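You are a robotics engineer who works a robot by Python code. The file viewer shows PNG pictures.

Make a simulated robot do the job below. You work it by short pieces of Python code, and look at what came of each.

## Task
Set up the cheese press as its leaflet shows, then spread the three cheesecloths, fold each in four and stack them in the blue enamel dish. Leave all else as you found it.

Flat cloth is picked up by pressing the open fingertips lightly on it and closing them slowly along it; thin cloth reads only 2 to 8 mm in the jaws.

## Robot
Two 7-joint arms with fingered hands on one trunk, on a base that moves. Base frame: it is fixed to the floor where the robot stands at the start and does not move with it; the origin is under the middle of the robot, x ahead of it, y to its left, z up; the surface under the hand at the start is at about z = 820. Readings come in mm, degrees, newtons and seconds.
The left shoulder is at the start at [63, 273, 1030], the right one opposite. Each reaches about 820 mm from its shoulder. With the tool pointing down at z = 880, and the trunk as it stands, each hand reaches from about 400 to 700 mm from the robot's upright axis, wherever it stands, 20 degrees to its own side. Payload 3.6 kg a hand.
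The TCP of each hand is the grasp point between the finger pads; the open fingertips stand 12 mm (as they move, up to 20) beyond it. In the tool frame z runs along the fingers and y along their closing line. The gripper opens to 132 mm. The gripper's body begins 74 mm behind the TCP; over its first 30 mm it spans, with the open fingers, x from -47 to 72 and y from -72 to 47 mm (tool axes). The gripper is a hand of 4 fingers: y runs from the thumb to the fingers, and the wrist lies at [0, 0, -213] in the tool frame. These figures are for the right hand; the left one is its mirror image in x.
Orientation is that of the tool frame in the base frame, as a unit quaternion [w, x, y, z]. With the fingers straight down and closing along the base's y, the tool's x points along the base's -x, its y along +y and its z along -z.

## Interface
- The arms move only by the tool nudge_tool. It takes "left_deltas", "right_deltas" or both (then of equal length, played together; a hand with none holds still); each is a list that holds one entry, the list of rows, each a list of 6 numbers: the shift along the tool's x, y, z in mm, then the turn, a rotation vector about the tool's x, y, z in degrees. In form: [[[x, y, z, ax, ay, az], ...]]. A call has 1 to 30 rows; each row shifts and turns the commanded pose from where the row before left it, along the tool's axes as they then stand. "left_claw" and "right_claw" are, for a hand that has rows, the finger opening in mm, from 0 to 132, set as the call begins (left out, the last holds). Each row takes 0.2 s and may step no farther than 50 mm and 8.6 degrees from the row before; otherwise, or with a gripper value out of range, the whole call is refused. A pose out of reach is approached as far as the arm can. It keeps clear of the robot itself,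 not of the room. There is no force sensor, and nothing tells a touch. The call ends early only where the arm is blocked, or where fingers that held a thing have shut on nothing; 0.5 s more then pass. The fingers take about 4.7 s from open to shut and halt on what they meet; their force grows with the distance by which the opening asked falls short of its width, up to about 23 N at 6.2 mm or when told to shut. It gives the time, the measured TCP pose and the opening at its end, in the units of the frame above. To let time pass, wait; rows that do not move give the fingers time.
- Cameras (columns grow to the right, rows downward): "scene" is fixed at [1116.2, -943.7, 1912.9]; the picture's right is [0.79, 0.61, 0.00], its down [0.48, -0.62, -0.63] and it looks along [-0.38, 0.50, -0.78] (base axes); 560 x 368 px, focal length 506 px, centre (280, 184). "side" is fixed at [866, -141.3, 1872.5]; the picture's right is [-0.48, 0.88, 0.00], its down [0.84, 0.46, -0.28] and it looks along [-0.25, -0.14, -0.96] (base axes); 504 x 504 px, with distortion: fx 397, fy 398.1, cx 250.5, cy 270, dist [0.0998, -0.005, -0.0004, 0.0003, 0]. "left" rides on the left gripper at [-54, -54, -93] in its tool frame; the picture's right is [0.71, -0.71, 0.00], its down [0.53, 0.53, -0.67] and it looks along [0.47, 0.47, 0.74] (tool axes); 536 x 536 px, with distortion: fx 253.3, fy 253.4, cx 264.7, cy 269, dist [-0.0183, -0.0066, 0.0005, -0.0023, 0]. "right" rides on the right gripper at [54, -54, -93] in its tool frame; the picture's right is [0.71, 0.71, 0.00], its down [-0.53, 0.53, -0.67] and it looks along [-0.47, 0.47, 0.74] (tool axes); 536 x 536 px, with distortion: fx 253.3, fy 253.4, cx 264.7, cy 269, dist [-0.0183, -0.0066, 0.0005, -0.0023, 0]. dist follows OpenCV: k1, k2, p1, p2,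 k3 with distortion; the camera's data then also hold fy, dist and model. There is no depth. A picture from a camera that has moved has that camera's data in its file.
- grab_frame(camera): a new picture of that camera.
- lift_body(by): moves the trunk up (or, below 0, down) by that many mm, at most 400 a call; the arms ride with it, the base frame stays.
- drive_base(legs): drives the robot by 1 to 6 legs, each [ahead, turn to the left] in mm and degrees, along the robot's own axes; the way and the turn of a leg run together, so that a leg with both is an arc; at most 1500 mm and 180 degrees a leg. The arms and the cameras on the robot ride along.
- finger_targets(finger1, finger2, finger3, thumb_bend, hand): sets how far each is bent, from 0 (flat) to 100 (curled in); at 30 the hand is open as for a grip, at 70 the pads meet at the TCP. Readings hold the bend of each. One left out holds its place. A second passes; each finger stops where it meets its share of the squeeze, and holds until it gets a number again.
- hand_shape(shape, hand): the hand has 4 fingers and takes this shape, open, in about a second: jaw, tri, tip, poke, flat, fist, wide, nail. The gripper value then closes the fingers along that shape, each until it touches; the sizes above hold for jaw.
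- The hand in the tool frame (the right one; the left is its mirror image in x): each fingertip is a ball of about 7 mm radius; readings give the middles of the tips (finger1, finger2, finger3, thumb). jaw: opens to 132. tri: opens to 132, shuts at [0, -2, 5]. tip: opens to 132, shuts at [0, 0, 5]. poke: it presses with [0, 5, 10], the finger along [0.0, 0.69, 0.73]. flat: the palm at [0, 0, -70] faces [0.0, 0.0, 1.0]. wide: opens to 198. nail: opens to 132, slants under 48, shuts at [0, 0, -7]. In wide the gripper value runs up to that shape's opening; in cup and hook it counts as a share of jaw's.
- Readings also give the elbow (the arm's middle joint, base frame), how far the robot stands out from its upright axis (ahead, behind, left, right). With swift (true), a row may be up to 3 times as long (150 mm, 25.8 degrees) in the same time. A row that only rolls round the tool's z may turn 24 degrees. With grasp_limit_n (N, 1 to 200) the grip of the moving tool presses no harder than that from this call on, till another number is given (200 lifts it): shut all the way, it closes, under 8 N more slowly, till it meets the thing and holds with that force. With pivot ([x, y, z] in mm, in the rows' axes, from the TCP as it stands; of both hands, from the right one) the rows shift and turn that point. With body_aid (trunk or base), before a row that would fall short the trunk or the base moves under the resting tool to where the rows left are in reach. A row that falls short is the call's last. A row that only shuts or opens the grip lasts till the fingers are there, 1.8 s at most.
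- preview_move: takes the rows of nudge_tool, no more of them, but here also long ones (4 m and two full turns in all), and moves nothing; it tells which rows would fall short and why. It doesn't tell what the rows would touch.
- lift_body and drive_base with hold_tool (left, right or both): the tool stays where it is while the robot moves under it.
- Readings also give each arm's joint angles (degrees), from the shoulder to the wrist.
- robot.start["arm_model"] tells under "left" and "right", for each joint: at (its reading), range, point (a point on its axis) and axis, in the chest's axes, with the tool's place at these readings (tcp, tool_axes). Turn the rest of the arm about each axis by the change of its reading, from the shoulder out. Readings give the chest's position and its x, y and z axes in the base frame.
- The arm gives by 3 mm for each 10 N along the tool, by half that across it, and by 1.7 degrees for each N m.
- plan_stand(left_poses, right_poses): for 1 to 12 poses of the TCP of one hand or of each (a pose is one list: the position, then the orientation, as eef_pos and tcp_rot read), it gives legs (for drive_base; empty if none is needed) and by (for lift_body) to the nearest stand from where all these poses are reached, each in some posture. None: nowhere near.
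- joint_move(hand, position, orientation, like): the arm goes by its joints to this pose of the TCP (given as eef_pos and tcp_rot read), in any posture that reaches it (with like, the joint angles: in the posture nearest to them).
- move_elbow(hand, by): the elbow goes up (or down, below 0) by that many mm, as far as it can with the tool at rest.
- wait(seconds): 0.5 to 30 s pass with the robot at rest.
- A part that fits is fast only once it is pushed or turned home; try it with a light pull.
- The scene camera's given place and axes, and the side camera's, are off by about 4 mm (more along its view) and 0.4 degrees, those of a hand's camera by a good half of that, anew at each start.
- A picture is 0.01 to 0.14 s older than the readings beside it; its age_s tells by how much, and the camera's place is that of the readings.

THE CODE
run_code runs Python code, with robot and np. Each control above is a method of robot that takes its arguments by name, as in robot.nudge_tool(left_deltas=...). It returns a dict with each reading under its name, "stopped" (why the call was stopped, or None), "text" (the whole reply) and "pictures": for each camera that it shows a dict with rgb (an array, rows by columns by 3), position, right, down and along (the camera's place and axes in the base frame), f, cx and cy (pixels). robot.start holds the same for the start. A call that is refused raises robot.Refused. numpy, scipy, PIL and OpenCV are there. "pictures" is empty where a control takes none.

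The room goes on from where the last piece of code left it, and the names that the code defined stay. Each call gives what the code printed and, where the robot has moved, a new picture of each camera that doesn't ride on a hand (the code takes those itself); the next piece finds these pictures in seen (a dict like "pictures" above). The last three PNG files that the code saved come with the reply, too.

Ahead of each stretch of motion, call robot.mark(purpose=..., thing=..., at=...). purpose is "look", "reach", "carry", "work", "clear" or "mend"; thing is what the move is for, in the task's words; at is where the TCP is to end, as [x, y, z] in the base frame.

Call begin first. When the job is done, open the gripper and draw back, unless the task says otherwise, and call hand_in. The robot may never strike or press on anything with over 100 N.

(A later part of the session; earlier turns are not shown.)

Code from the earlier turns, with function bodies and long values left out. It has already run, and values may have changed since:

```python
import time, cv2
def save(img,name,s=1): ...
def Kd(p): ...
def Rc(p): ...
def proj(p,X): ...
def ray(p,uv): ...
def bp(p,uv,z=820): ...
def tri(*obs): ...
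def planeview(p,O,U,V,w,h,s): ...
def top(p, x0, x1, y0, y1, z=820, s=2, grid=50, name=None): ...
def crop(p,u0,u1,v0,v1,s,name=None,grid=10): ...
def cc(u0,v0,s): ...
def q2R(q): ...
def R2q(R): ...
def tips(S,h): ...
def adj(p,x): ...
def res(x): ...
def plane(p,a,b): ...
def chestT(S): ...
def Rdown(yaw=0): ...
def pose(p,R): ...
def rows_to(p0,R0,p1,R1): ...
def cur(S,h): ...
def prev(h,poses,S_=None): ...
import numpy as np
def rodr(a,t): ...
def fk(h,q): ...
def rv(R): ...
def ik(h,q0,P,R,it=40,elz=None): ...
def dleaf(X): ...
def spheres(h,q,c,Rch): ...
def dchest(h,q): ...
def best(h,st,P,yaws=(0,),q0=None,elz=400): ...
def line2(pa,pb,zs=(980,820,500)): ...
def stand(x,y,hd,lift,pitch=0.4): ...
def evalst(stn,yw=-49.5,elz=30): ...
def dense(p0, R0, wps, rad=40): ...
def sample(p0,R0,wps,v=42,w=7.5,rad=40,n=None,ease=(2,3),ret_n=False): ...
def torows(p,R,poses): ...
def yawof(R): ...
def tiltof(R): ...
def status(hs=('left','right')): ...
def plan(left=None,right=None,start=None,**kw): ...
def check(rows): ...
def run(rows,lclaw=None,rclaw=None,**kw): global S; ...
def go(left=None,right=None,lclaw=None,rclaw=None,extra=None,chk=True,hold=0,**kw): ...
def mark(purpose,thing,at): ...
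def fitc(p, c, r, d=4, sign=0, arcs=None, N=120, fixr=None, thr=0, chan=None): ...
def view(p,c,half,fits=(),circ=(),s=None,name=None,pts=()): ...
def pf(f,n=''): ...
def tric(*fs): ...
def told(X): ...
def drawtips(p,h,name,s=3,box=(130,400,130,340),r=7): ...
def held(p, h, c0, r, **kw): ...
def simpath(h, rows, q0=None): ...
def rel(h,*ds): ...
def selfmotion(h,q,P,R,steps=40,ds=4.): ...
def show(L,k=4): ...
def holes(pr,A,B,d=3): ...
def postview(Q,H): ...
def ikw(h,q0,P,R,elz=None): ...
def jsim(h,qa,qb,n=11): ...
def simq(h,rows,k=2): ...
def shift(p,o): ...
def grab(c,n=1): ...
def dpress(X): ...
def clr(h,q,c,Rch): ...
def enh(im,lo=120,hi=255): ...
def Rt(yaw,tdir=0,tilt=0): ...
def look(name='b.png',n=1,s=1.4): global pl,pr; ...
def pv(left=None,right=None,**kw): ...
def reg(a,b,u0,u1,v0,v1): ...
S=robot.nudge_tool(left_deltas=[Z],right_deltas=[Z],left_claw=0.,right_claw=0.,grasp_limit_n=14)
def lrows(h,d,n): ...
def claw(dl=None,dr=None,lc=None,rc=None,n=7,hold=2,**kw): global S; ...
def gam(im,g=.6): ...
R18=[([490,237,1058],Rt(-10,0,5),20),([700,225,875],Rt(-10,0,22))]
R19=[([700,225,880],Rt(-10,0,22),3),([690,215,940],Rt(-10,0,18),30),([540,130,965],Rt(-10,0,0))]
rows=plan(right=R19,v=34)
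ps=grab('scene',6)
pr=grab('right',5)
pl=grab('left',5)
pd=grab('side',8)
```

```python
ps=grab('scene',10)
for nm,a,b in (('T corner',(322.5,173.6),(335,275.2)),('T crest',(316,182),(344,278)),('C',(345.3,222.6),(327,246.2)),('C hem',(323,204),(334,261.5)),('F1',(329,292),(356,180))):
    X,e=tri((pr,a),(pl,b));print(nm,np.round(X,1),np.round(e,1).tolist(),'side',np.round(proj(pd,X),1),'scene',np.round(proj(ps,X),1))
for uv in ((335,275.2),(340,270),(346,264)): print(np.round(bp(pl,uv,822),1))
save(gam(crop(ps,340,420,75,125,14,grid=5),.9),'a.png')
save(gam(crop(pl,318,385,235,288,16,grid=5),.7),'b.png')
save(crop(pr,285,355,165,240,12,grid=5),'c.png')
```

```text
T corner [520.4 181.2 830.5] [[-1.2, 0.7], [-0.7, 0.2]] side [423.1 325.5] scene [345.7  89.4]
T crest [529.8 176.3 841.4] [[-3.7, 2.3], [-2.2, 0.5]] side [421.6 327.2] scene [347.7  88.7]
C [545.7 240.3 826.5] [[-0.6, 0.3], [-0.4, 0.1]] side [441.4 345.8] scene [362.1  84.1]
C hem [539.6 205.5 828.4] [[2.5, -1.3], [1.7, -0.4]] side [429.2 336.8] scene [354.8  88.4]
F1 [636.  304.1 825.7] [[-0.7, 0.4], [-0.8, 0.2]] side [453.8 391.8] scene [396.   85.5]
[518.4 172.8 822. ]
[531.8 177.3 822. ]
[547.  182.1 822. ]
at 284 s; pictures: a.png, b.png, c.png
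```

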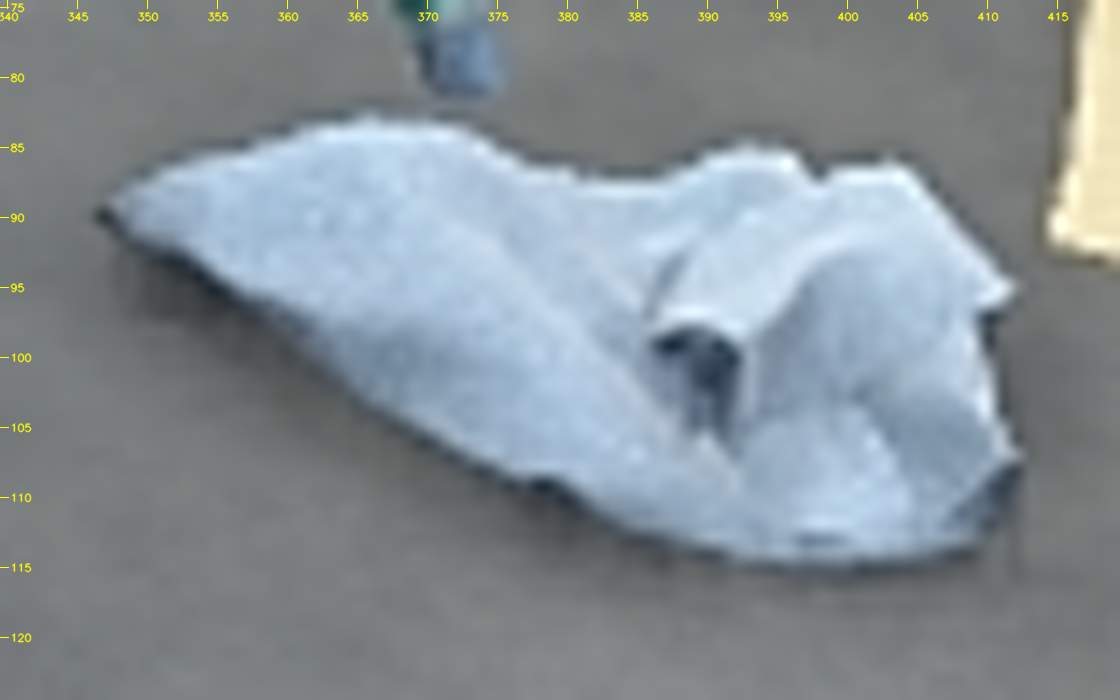

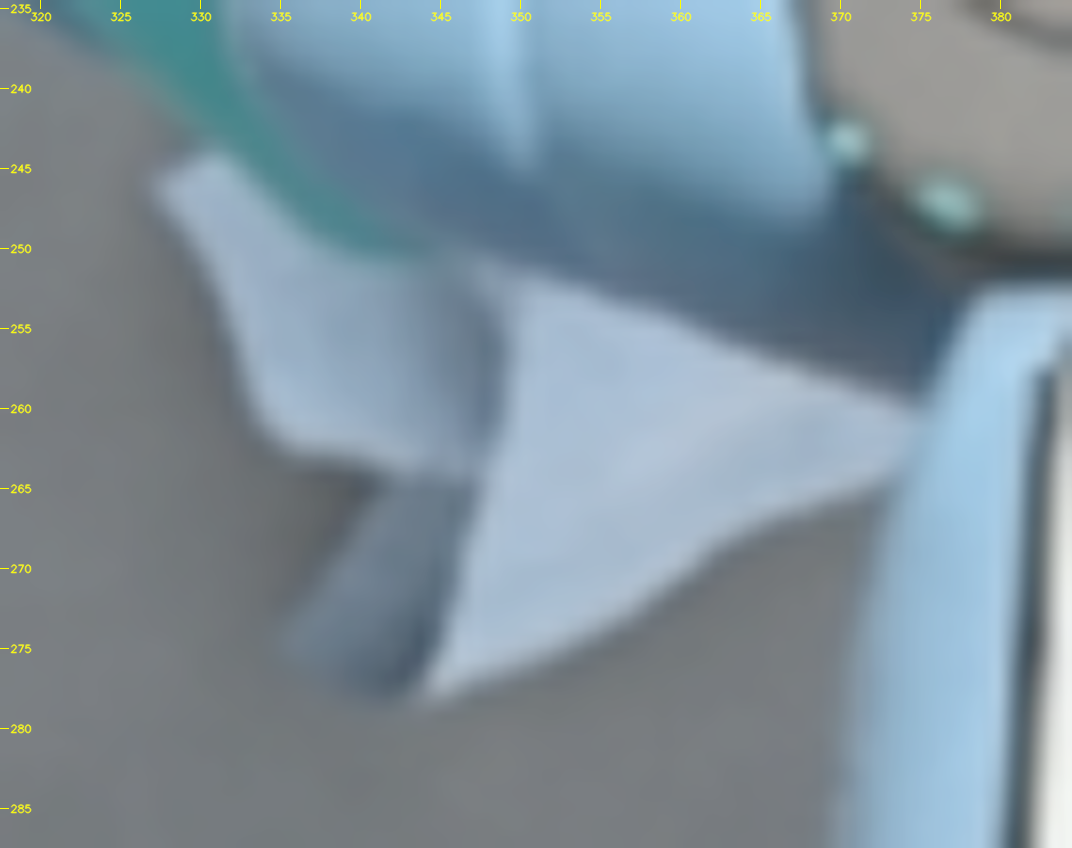

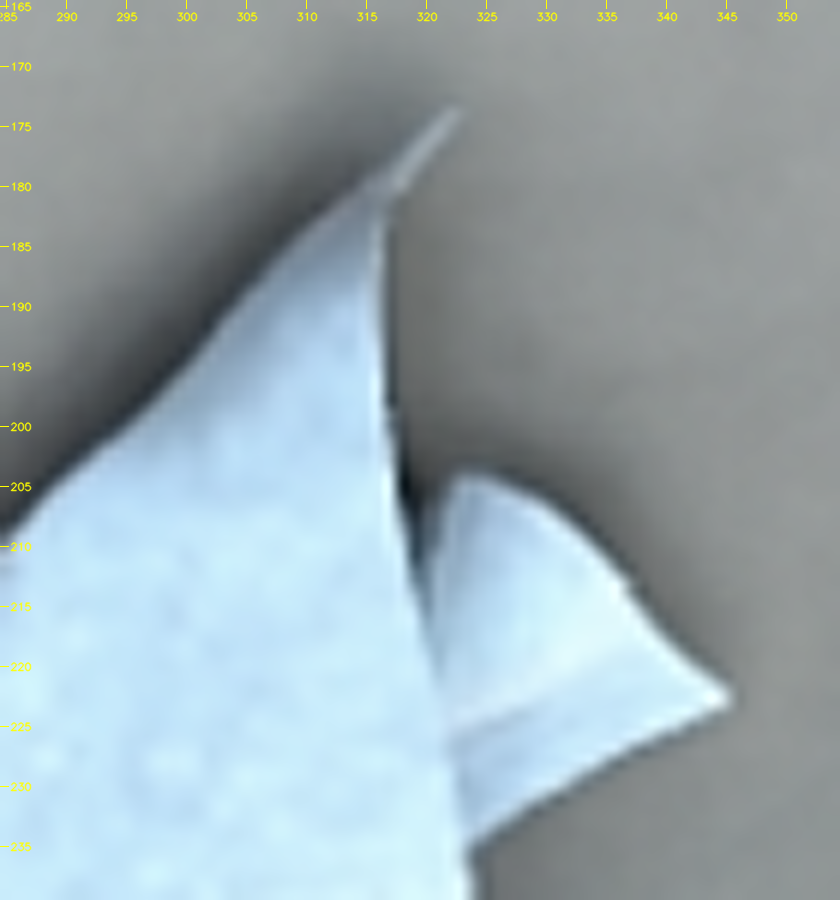

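```python
L20=[([545,260,960],Rt(150),40),([526,181,868],Rt(176))]
R20=[([545,25,955],Rt(-25))]
rows=plan(L20,R20,w=8.3)
rr=plan(right=R20,n=8)['right'];rows['right']=rr+[[0.]*6]*(len(rows['left'])-8)
print(len(rows['left']),check(rows));simq('left',rows['left'],3);simq('right',rows['right'],4)
```

```text
13 (True, 'every row is in reach')
[ 587  421 1054] [112  57 -79  85 -66 100  65] [ 427  654 1205] 321 0
[ 571  358 1017] [113  50 -82  87 -66  93  95] [ 441  615 1202] 254 0
[553 290 978] [114  40 -86  85 -66  87 124] [ 452  561 1196] 186 0
[536 221 914] [113  27 -91  80 -67  79 152] [ 457  496 1172] 122 0
[526 181 868] [111  18 -94  74 -68  75 167] [ 453  453 1147] 96 0
[541 123 965] [ 125   41 -108   86  128  -73  -29] [ 342  -76 1243] 110 0
[544  55 958] [ 125   49 -112   90  126  -72  -26] [ 324 -119 1243] 103 0
[545  25 955] [ 124   52 -114   90  126  -72  -25] [ 316 -136 1241] 100 0
[545  25 955] [ 124   52 -114   90  126  -72  -25] [ 316 -136 1241] 100 0
at 284 s; pictures: scene, side
```

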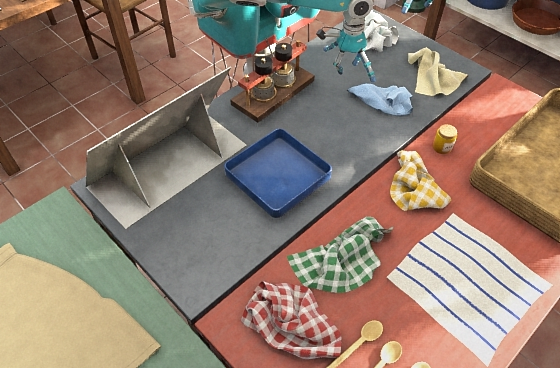

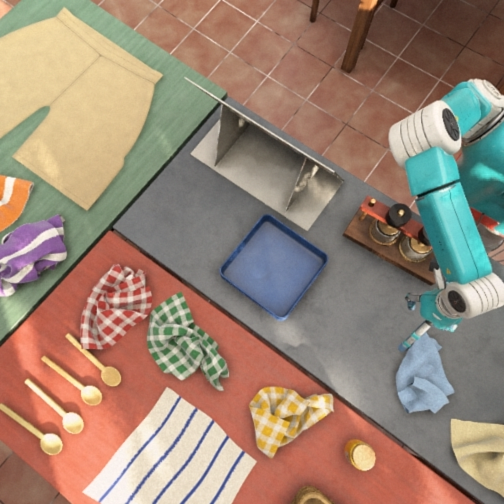

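```python
L20=[([545,260,960],Rt(35),40),([526,181,868],Rt(8))]
rows=plan(L20,R20,w=8.3)
rows['right']=rr+[[0.]*6]*(len(rows['left'])-8)
ok,t=check(rows);print(len(rows['left']),t);simq('left',rows['left'],3)
if ok:
    mark('mend','blue cheesecloth',L20[-1][0])
    run(rows,lclaw=26);status()
look()
save(crop(pl,150,420,150,420,3.5,grid=10),'a.png')
```

```text
13 every row is in reach
[ 587  421 1054] [112  57 -78  85 -67 101  60] [ 428  654 1204] 321 0
[ 570  356 1016] [109  49 -77  87 -69  96  47] [ 448  615 1187] 252 0
[552 287 976] [107  38 -76  85 -73  93  31] [ 463  561 1165] 182 0
[535 219 912] [104  26 -78  79 -78  88  13] [ 469  500 1128] 120 0
[526 181 868] [101  18 -80  74 -82  85   2] [ 465  463 1101] 101 0
left [525.9 179.4 869.6] yaw 8.0 tilt [-0.1 -0.5] open 25.6 q [101  18 -79  74 -82  86   2] elb [ 465  464 1101] leafclr 100
right [544.7  25.4 955.1] yaw -24.7 tilt [0.1 0.1] open 45.6 q [ 125   53 -114   90  126  -72  -25] elb [ 314 -135 1243] leafclr 100
t 287.5 base [71.0, 286.3, -7.8] chest [87.9, 281.2, 1048.0] stopped None
at 288 s; pictures: scene, side, b.png, a.png
```

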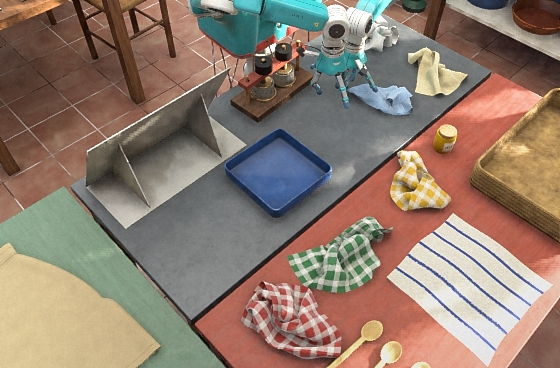

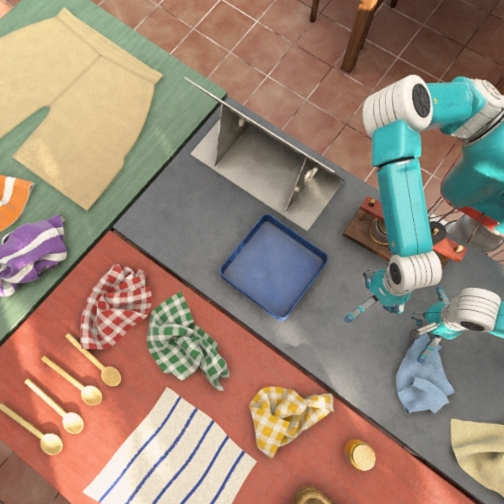

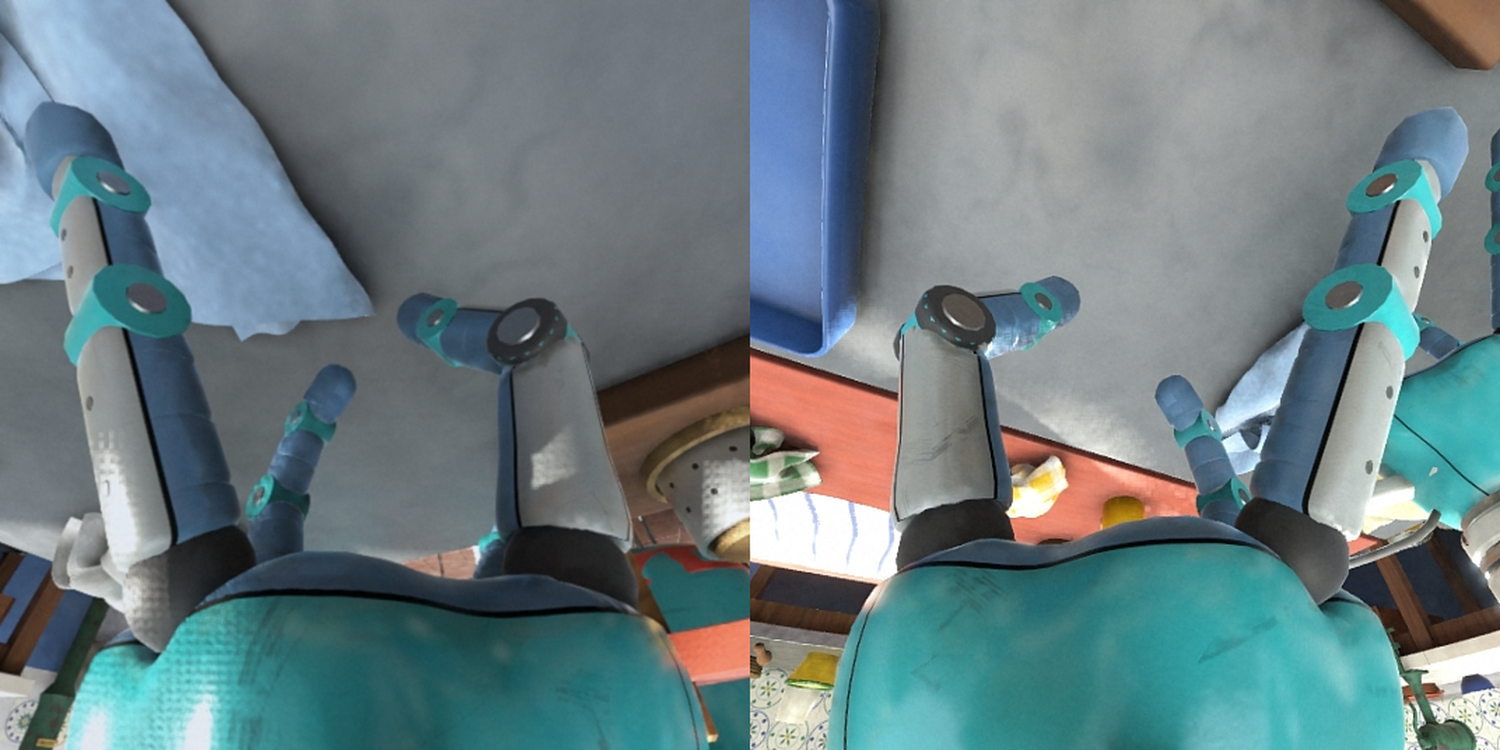

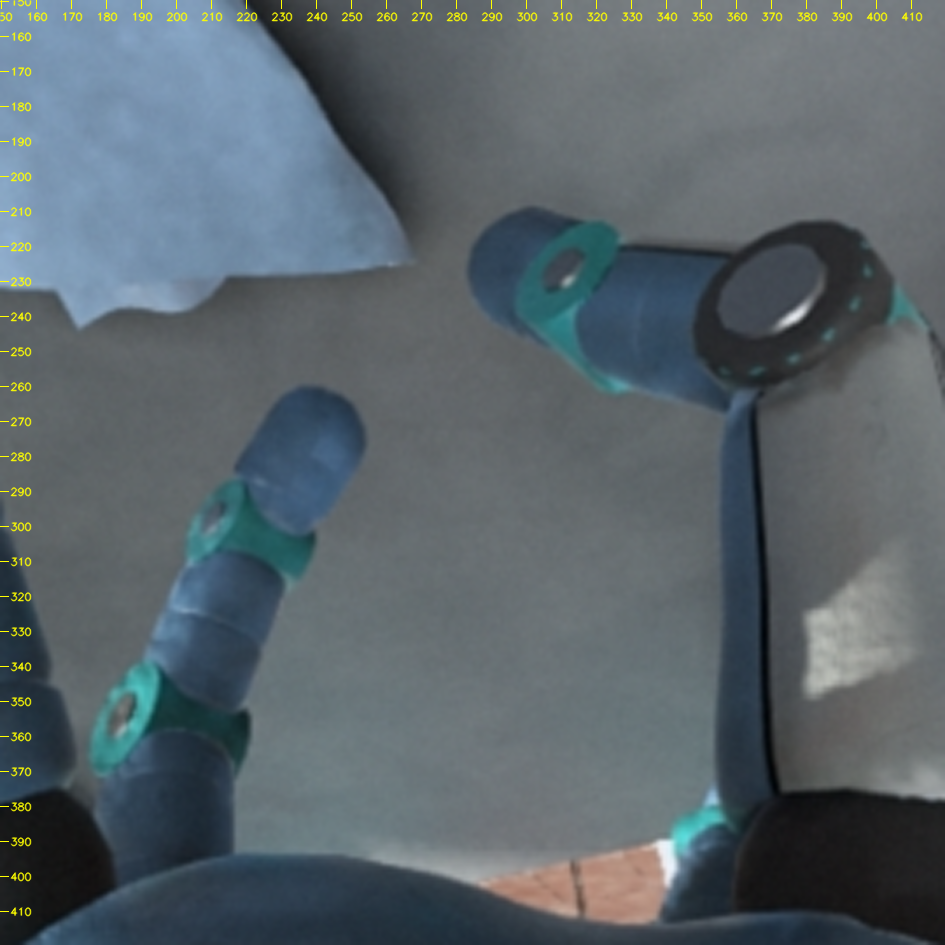

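```python
print(proj(pl,np.array([520.4,181.2,830.5])),proj(pl,np.array([545.7,240.3,826.5])))
for z in (822,826,830,835,840): print(z,np.round(bp(pl,(267.3,225),z),1),np.round(bp(pl,(260,208),z),1))
print(tips(S,'left'))
```

```text
[267.31870686 223.8068796 ] [172.31308189 241.10870972]
822 [515.4 184.8 822. ] [527.9 181.1 822. ]
826 [517.5 183.3 826. ] [529.6 179.7 826. ]
830 [519.5 181.9 830. ] [531.3 178.4 830. ]
835 [522.  180.1 835. ] [533.4 176.8 835. ]
840 [524.6 178.3 840. ] [535.5 175.1 840. ]
[[615.19520931 192.22498639 873.86794073]
 [522.86033303 198.72907073 864.94731802]
 [430.99350838 165.7875084  878.54695036]
 [528.07731479 160.27416809 864.25192987]]
at 288 s; pictures: none, as the robot has not moved
```

```python
mark('mend','blue cheesecloth',[529,180,837])
go(left=[([529,180,856],Rt(8,8,7),6),([529,180,837],Rt(8,8,7))],n=4)
pl=grab('left',2);im1=pl['rgb'].copy()
claw(dl=[0,0,0],lc=0,n=1,hold=0,grasp_limit_n=14)
pl=grab('left',2);save(np.hstack([im1,pl['rgb']]),'b.png',1.4)
```

```text
left [529.6 180.  836.7] yaw 8.1 tilt [7.1 0.8] open 25.6 q [100  17 -84  78 -90  81   7] elb [ 464  461 1093] leafclr 86
t 288.8 base [71.0, 286.3, -7.8] chest [87.9, 281.1, 1048.0] stopped None
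left [529.6 179.4 838.4] yaw 8.1 tilt [7.1 0.7] open 0.0 q [101  17 -83  78 -90  81   7] elb [ 464  461 1094] leafclr 87
t 290.9 base [71.0, 286.3, -7.8] chest [87.8, 281.1, 1048.0] stopped None
at 291 s; pictures: scene, side, b.png
```

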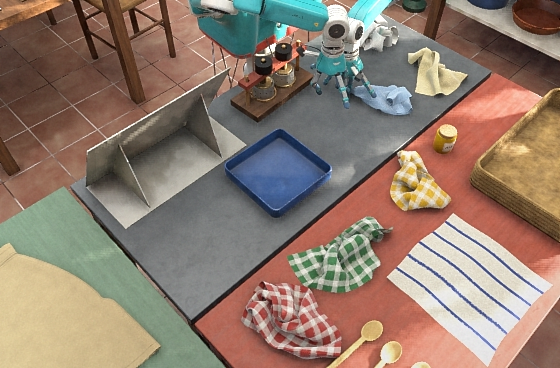

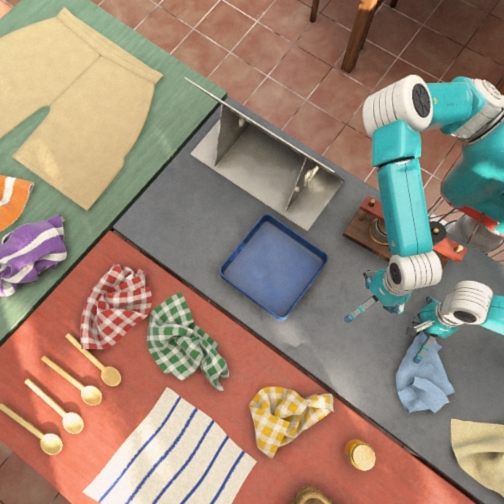

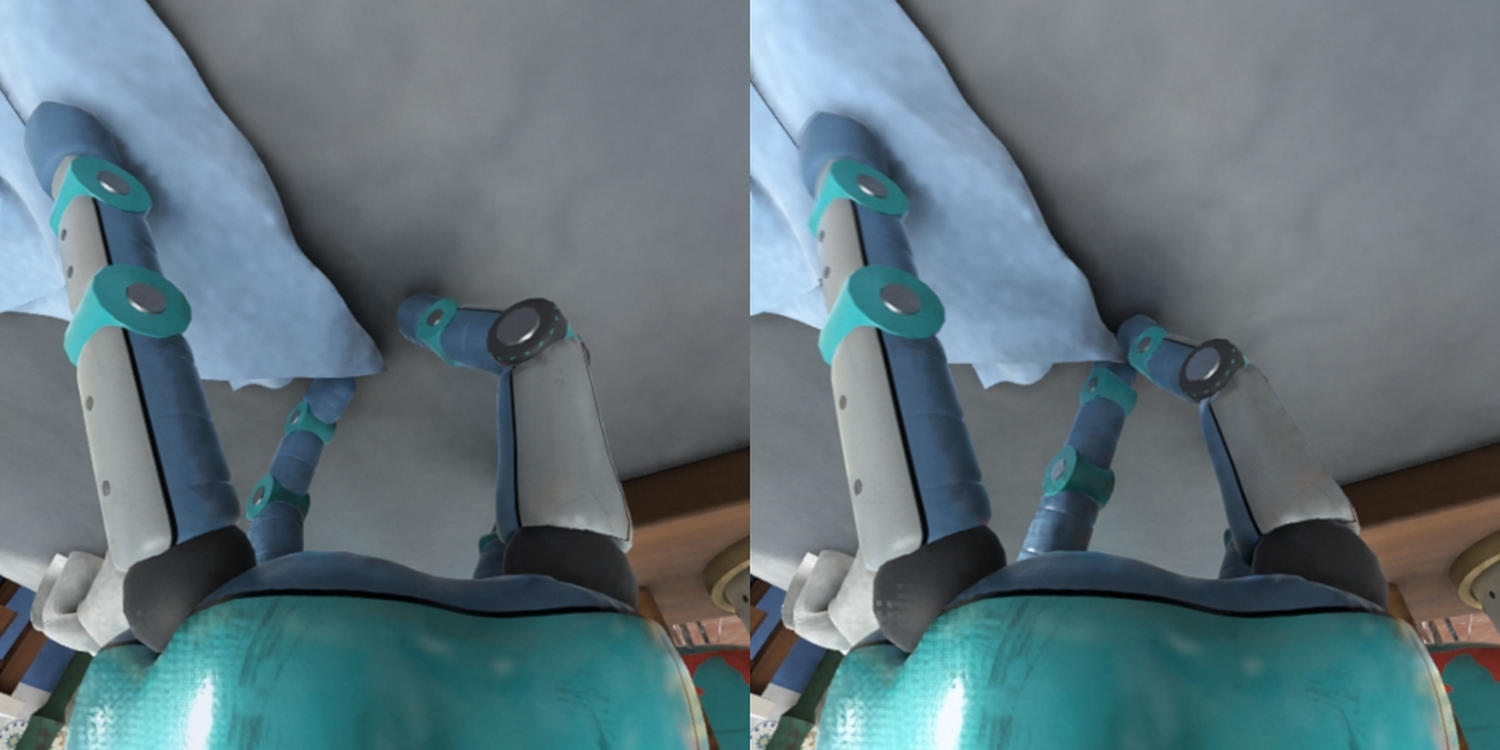

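```python
L21=[([532,195,905],Rt(0,8,5),30),([540,320,975],Rt(-40),50),([545,440,945],Rt(-80))]
rows=pv(L21,v=26,w=8.3);simq('left',rows['left'],3)
mark('mend','blue cheesecloth',L21[-1][0])
go(left=L21,v=26,w=8.3,hold=1)
look()
ps=grab('scene',6);pd=grab('side',4)
save(np.hstack([top(ps,470,790,130,480,z=825,s=2.1),top(pd,470,790,130,480,z=825,s=2.1)]),'a.png')
```

```text
15 every row is in reach
[530 182 848] [101  17 -83  78 -89  82   6] [ 465  463 1098] 90 0
[533 209 911] [104  24 -78  82 -83  88  -7] [ 467  492 1130] 108 0
[537 275 950] [103  36 -74  90 -78  92 -32] [ 469  558 1144] 153 0
[541 349 966] [100  48 -70  97 -76  96 -60] [ 460  624 1143] 184 0
[544 419 950] [ 94  59 -68 105 -77  96 -89] [ 440  687 1128] 210 0
[545 440 945] [ 92  63 -67 107 -78  95 -98] [ 431  704 1125] 225 0
left [544.7 440.5 945.5] yaw -80.2 tilt [0.1 0.2] open 0.0 q [ 92  63 -67 107 -78  96 -98] elb [ 431  704 1126] leafclr 225
t 294.7 base [71.0, 286.3, -7.8] chest [87.6, 281.3, 1048.1] stopped None
at 295 s; pictures: scene, side, b.png, a.png
```

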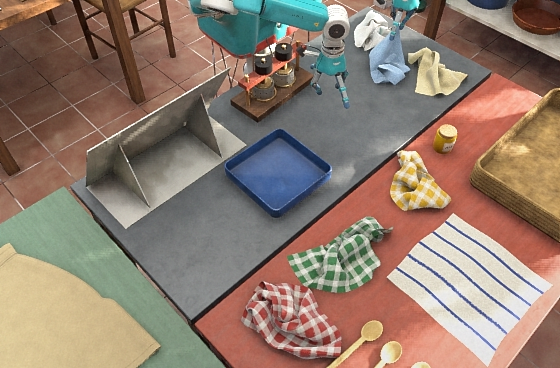

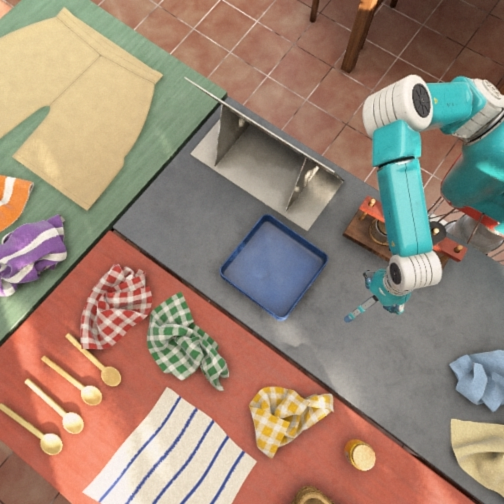

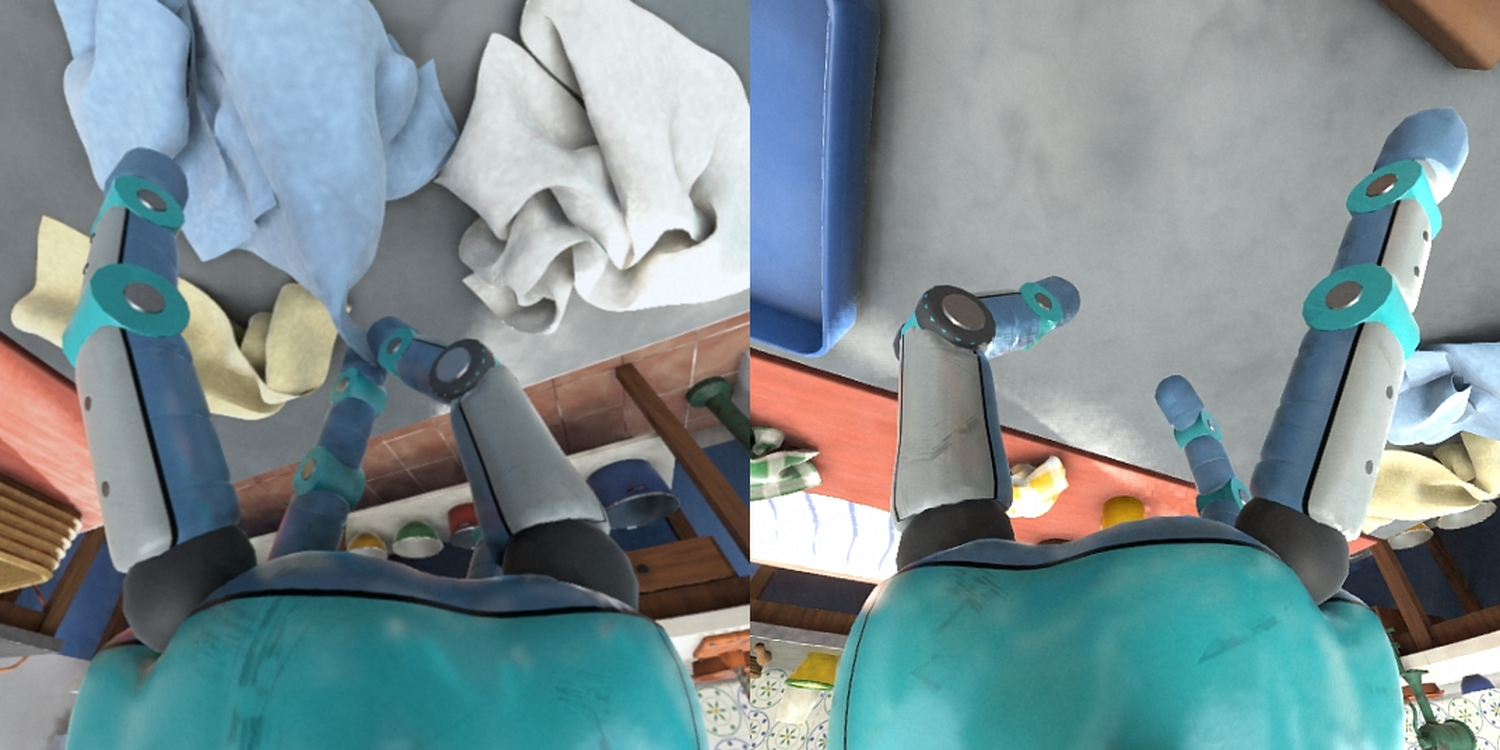

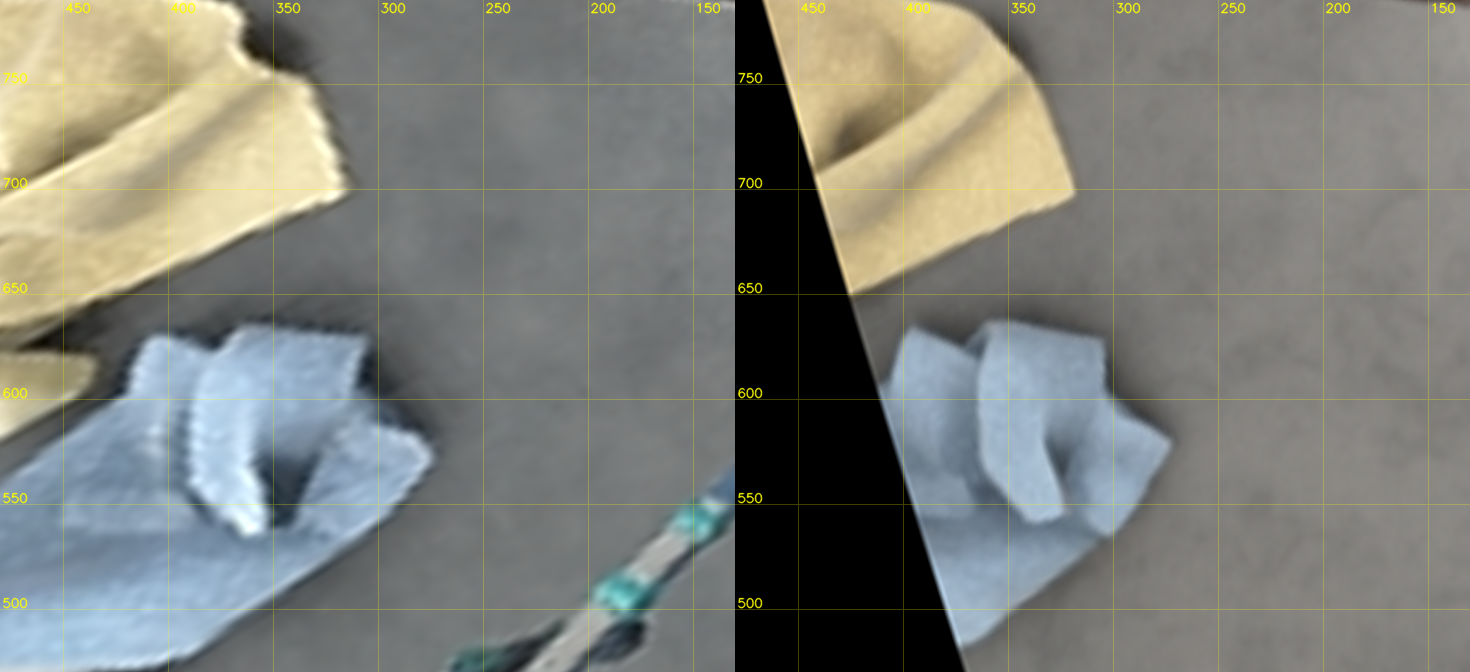

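```python
mark('mend','blue cheesecloth',[585,230,1250])
L22=[([555,380,1020],Rt(-80,-30,8),40),([580,250,1095],Rt(-80,-40,25))]
rows=pv(L22,v=34);simq('left',rows['left'],3)
go(left=L22,v=34)
S=robot.lift_body(by=155);status()
look()
ps=grab('scene',6);pd=grab('side',4)
save(np.hstack([gam(crop(ps,320,440,0,120,6,grid=10),.8),cv2.resize(gam(crop(pd,384,504,290,410,6,grid=10),.8),(720,720))]),'a.png')
```

```text
10 every row is in reach
[546 433 955] [ 93  62 -67 106 -78  96 -97] [ 433  699 1129] 222 0
[ 556  375 1020] [101  55 -64 100 -78  97 -93] [ 445  657 1159] 214 0
[ 571  295 1069] [107  46 -62  93 -83  92 -90] [ 452  606 1180] 215 0
[ 580  250 1095] [110  41 -62  87 -86  89 -89] [ 453  574 1191] 225 0
left [ 581.   250.4 1094. ] yaw -82.8 tilt [ 19.7 -16.7] open 0.0 q [111  41 -62  88 -86  89 -89] elb [ 452  575 1192] leafclr 226
t 297.5 base [71.0, 286.3, -7.8] chest [88.0, 281.2, 1047.2] stopped None
left [ 581.5  250.1 1247.8] yaw -82.6 tilt [ 19.6 -16.6] open 0.0 q [106  39 -60  84 -88  90 -92] elb [ 441  570 1340] leafclr 365
right [ 545.4   25.1 1109.3] yaw -24.8 tilt [ 0.1 -0. ] open 45.6 q [ 91  50 -68  86  99 -98 -17] elb [ 333 -167 1277] leafclr 122
t 300.0 base [71.0, 286.3, -7.8] chest [74.9, 282.9, 1202.0] stopped None
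at 301 s; pictures: scene, side, b.png, a.png
```

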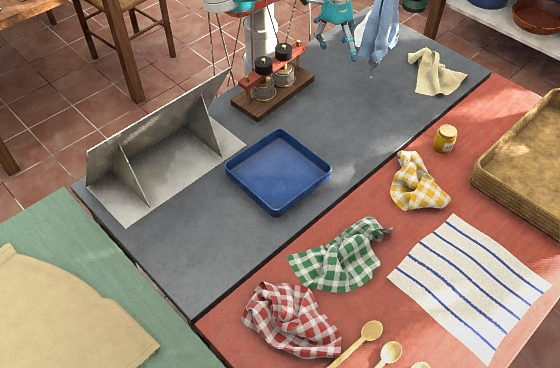

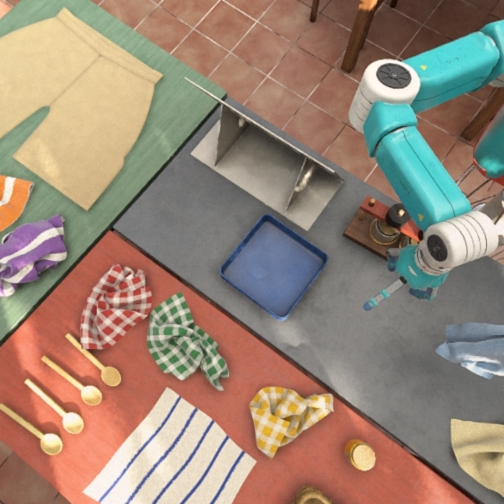

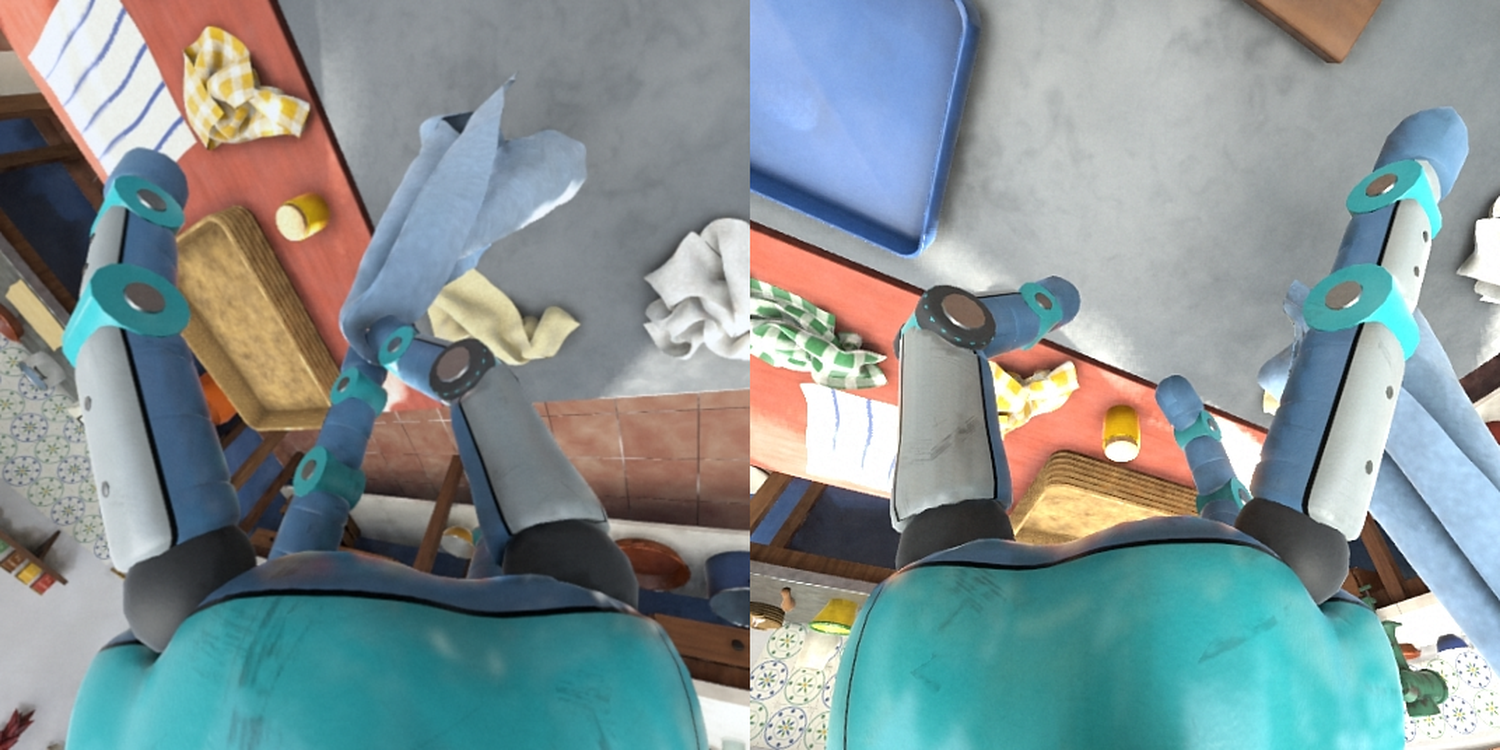

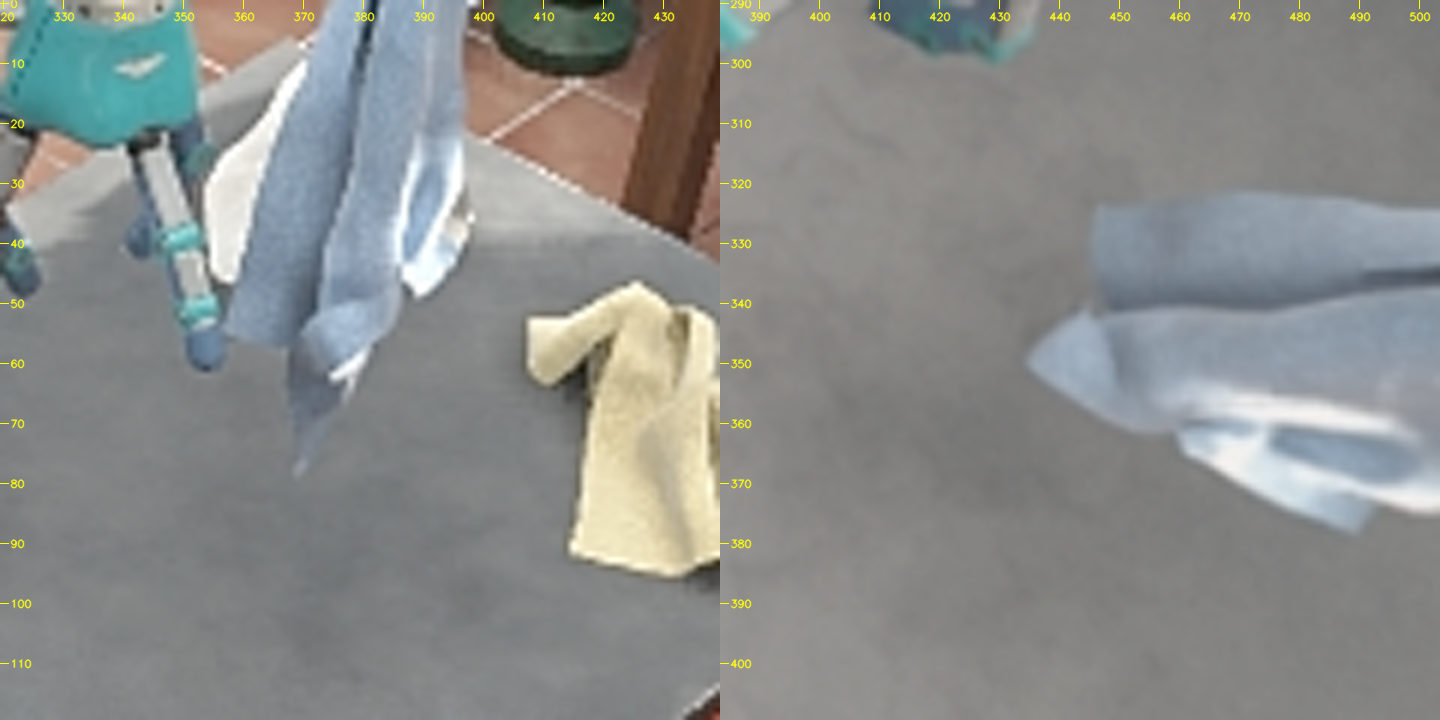

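```python
ps=grab('scene',10);pd=grab('side',10);pl=grab('left',5);pr=grab('right',5)
save(np.hstack([gam(crop(ps,345,410,15,90,11,grid=5),.9),cv2.resize(gam(crop(pd,424,504,310,390,10,grid=10),.8),(825,825))]),'a.png')
save(crop(pl,230,440,35,270,4.4,grid=10),'b.png')
save(crop(pr,340,536,180,480,3.3,grid=10),'c.png')
X,e=tri((ps,(369.2,78.5)),(pd,(434.5,349.8)));print(np.round(X,1),e,proj(pl,X),proj(pr,X))
X,e=tri((ps,(357,55.5)),(pd,(446,324)));print(np.round(X,1),e,proj(pl,X),proj(pr,X))
```

```text
[582.3 207.1 890.1] [array([-0.1, -0. ]), array([-0. ,  0.2])] [354.20292253  96.78729261] [376.84006667 211.10670761]
[542.4 179.3 974.9] [array([-0.2, -0.1]), array([-0.1,  0.4])] [366.09613833  54.95389292] [405.25349868 211.23110381]
at 303 s; pictures: a.png, b.png, c.png
```

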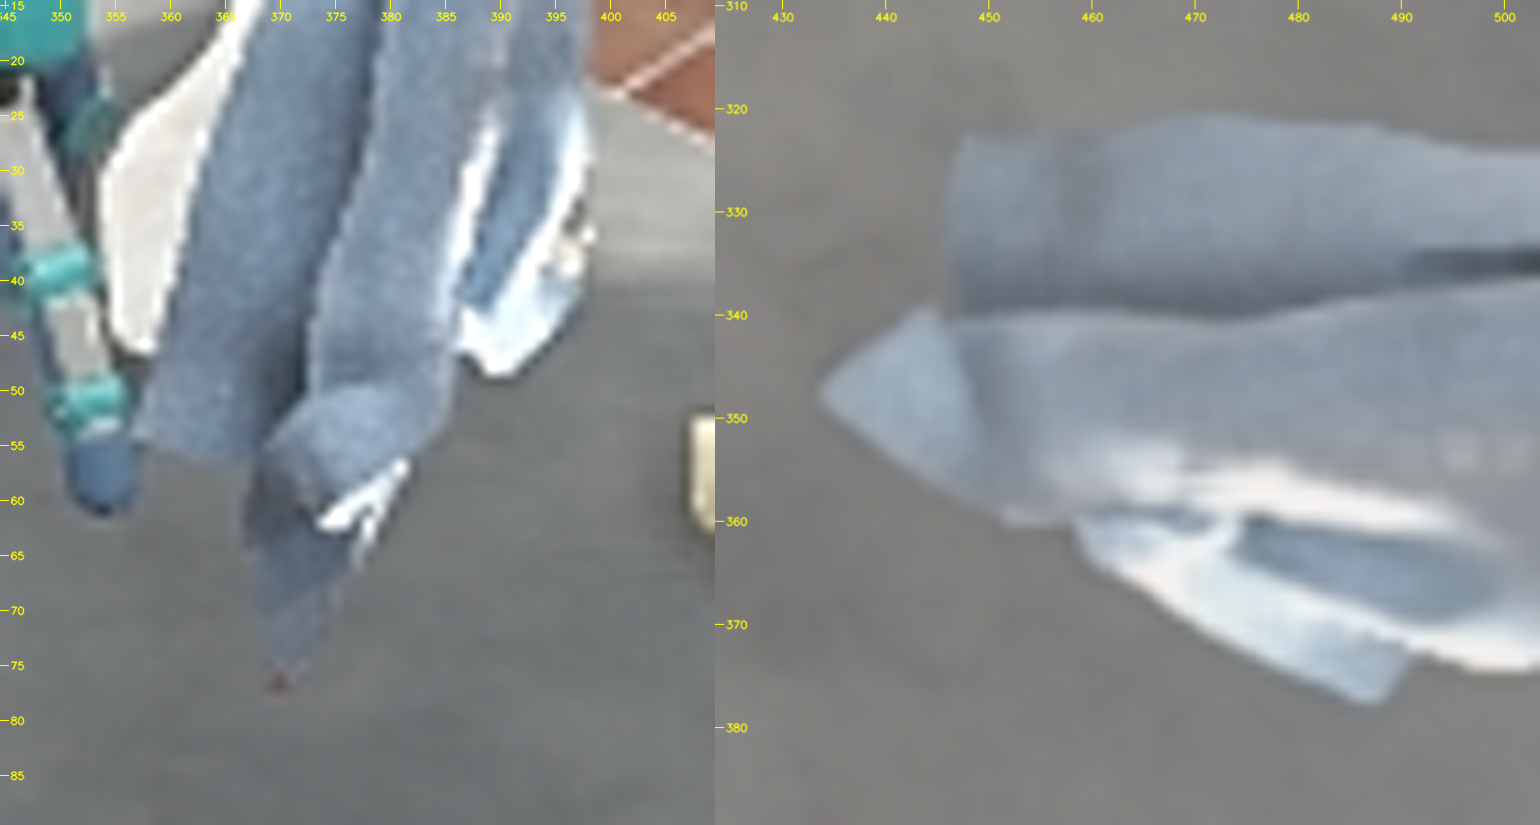

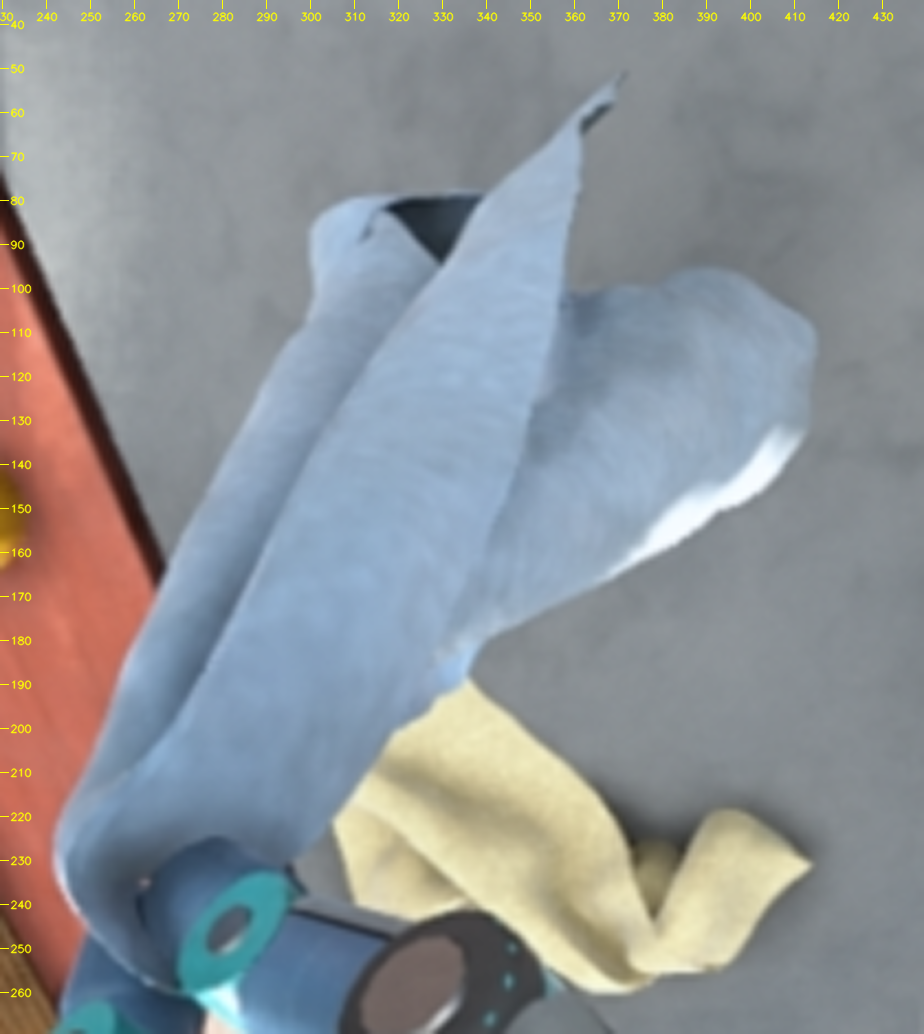

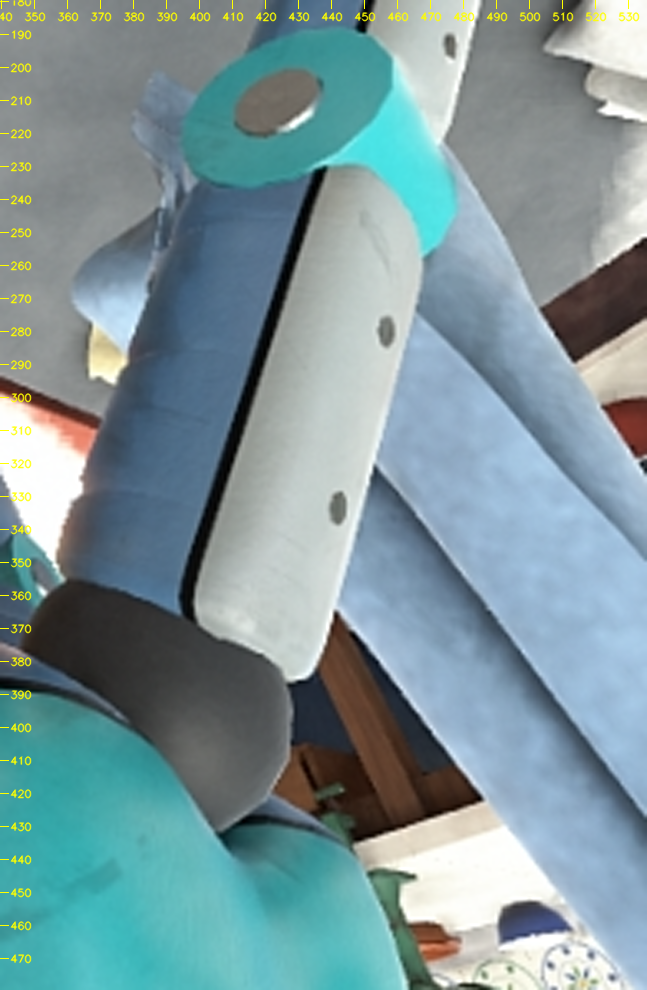

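```python
ps=grab('scene',6);pd=grab('side',6);pl=grab('left',4);pr=grab('right',4)
save(np.hstack([gam(crop(ps,350,385,30,65,20,grid=5),.9),gam(crop(pd,438,473,313,348,20,grid=5),.8)]),'a.png')
save(np.hstack([crop(pl,325,385,42,112,10,grid=5),crop(pr,355,415,190,260,10,grid=5)]),'b.png')
def epi(pa,uv,others,zs):
    for z in zs:
        Y=bp(pa,uv,z);print(np.round(Y),[np.round(proj(o,Y),1).tolist() for o in others])
epi(ps,(366,56.3),(pd,pl),(950,960,970,980,990));print()
epi(ps,(361,35),(pd,pl),(1020,1030,1040,1050,1060))
```

```text
[552. 223. 950.] [[458.4, 339.1], [375.3, 98.7]]
[558. 211. 960.] [[454.3, 338.3], [365.6, 92.3]]
[564. 199. 970.] [[450.1, 337.4], [355.3, 85.5]]
[569. 186. 980.] [[445.8, 336.5], [344.5, 78.4]]
[575. 174. 990.] [[441.5, 335.6], [333.0, 71.0]]

[ 528.  215. 1020.] [[475.8, 323.5], [389.6, 82.3]]
[ 535.  202. 1030.] [[471.0, 322.6], [376.3, 73.0]]
[ 541.  189. 1040.] [[466.1, 321.6], [362.2, 63.2]]
[ 548.  176. 1050.] [[461.1, 320.6], [347.0, 52.8]]
[ 555.  163. 1060.] [[456.0, 319.5], [330.8, 41.7]]
at 303 s; pictures: a.png, b.png
```

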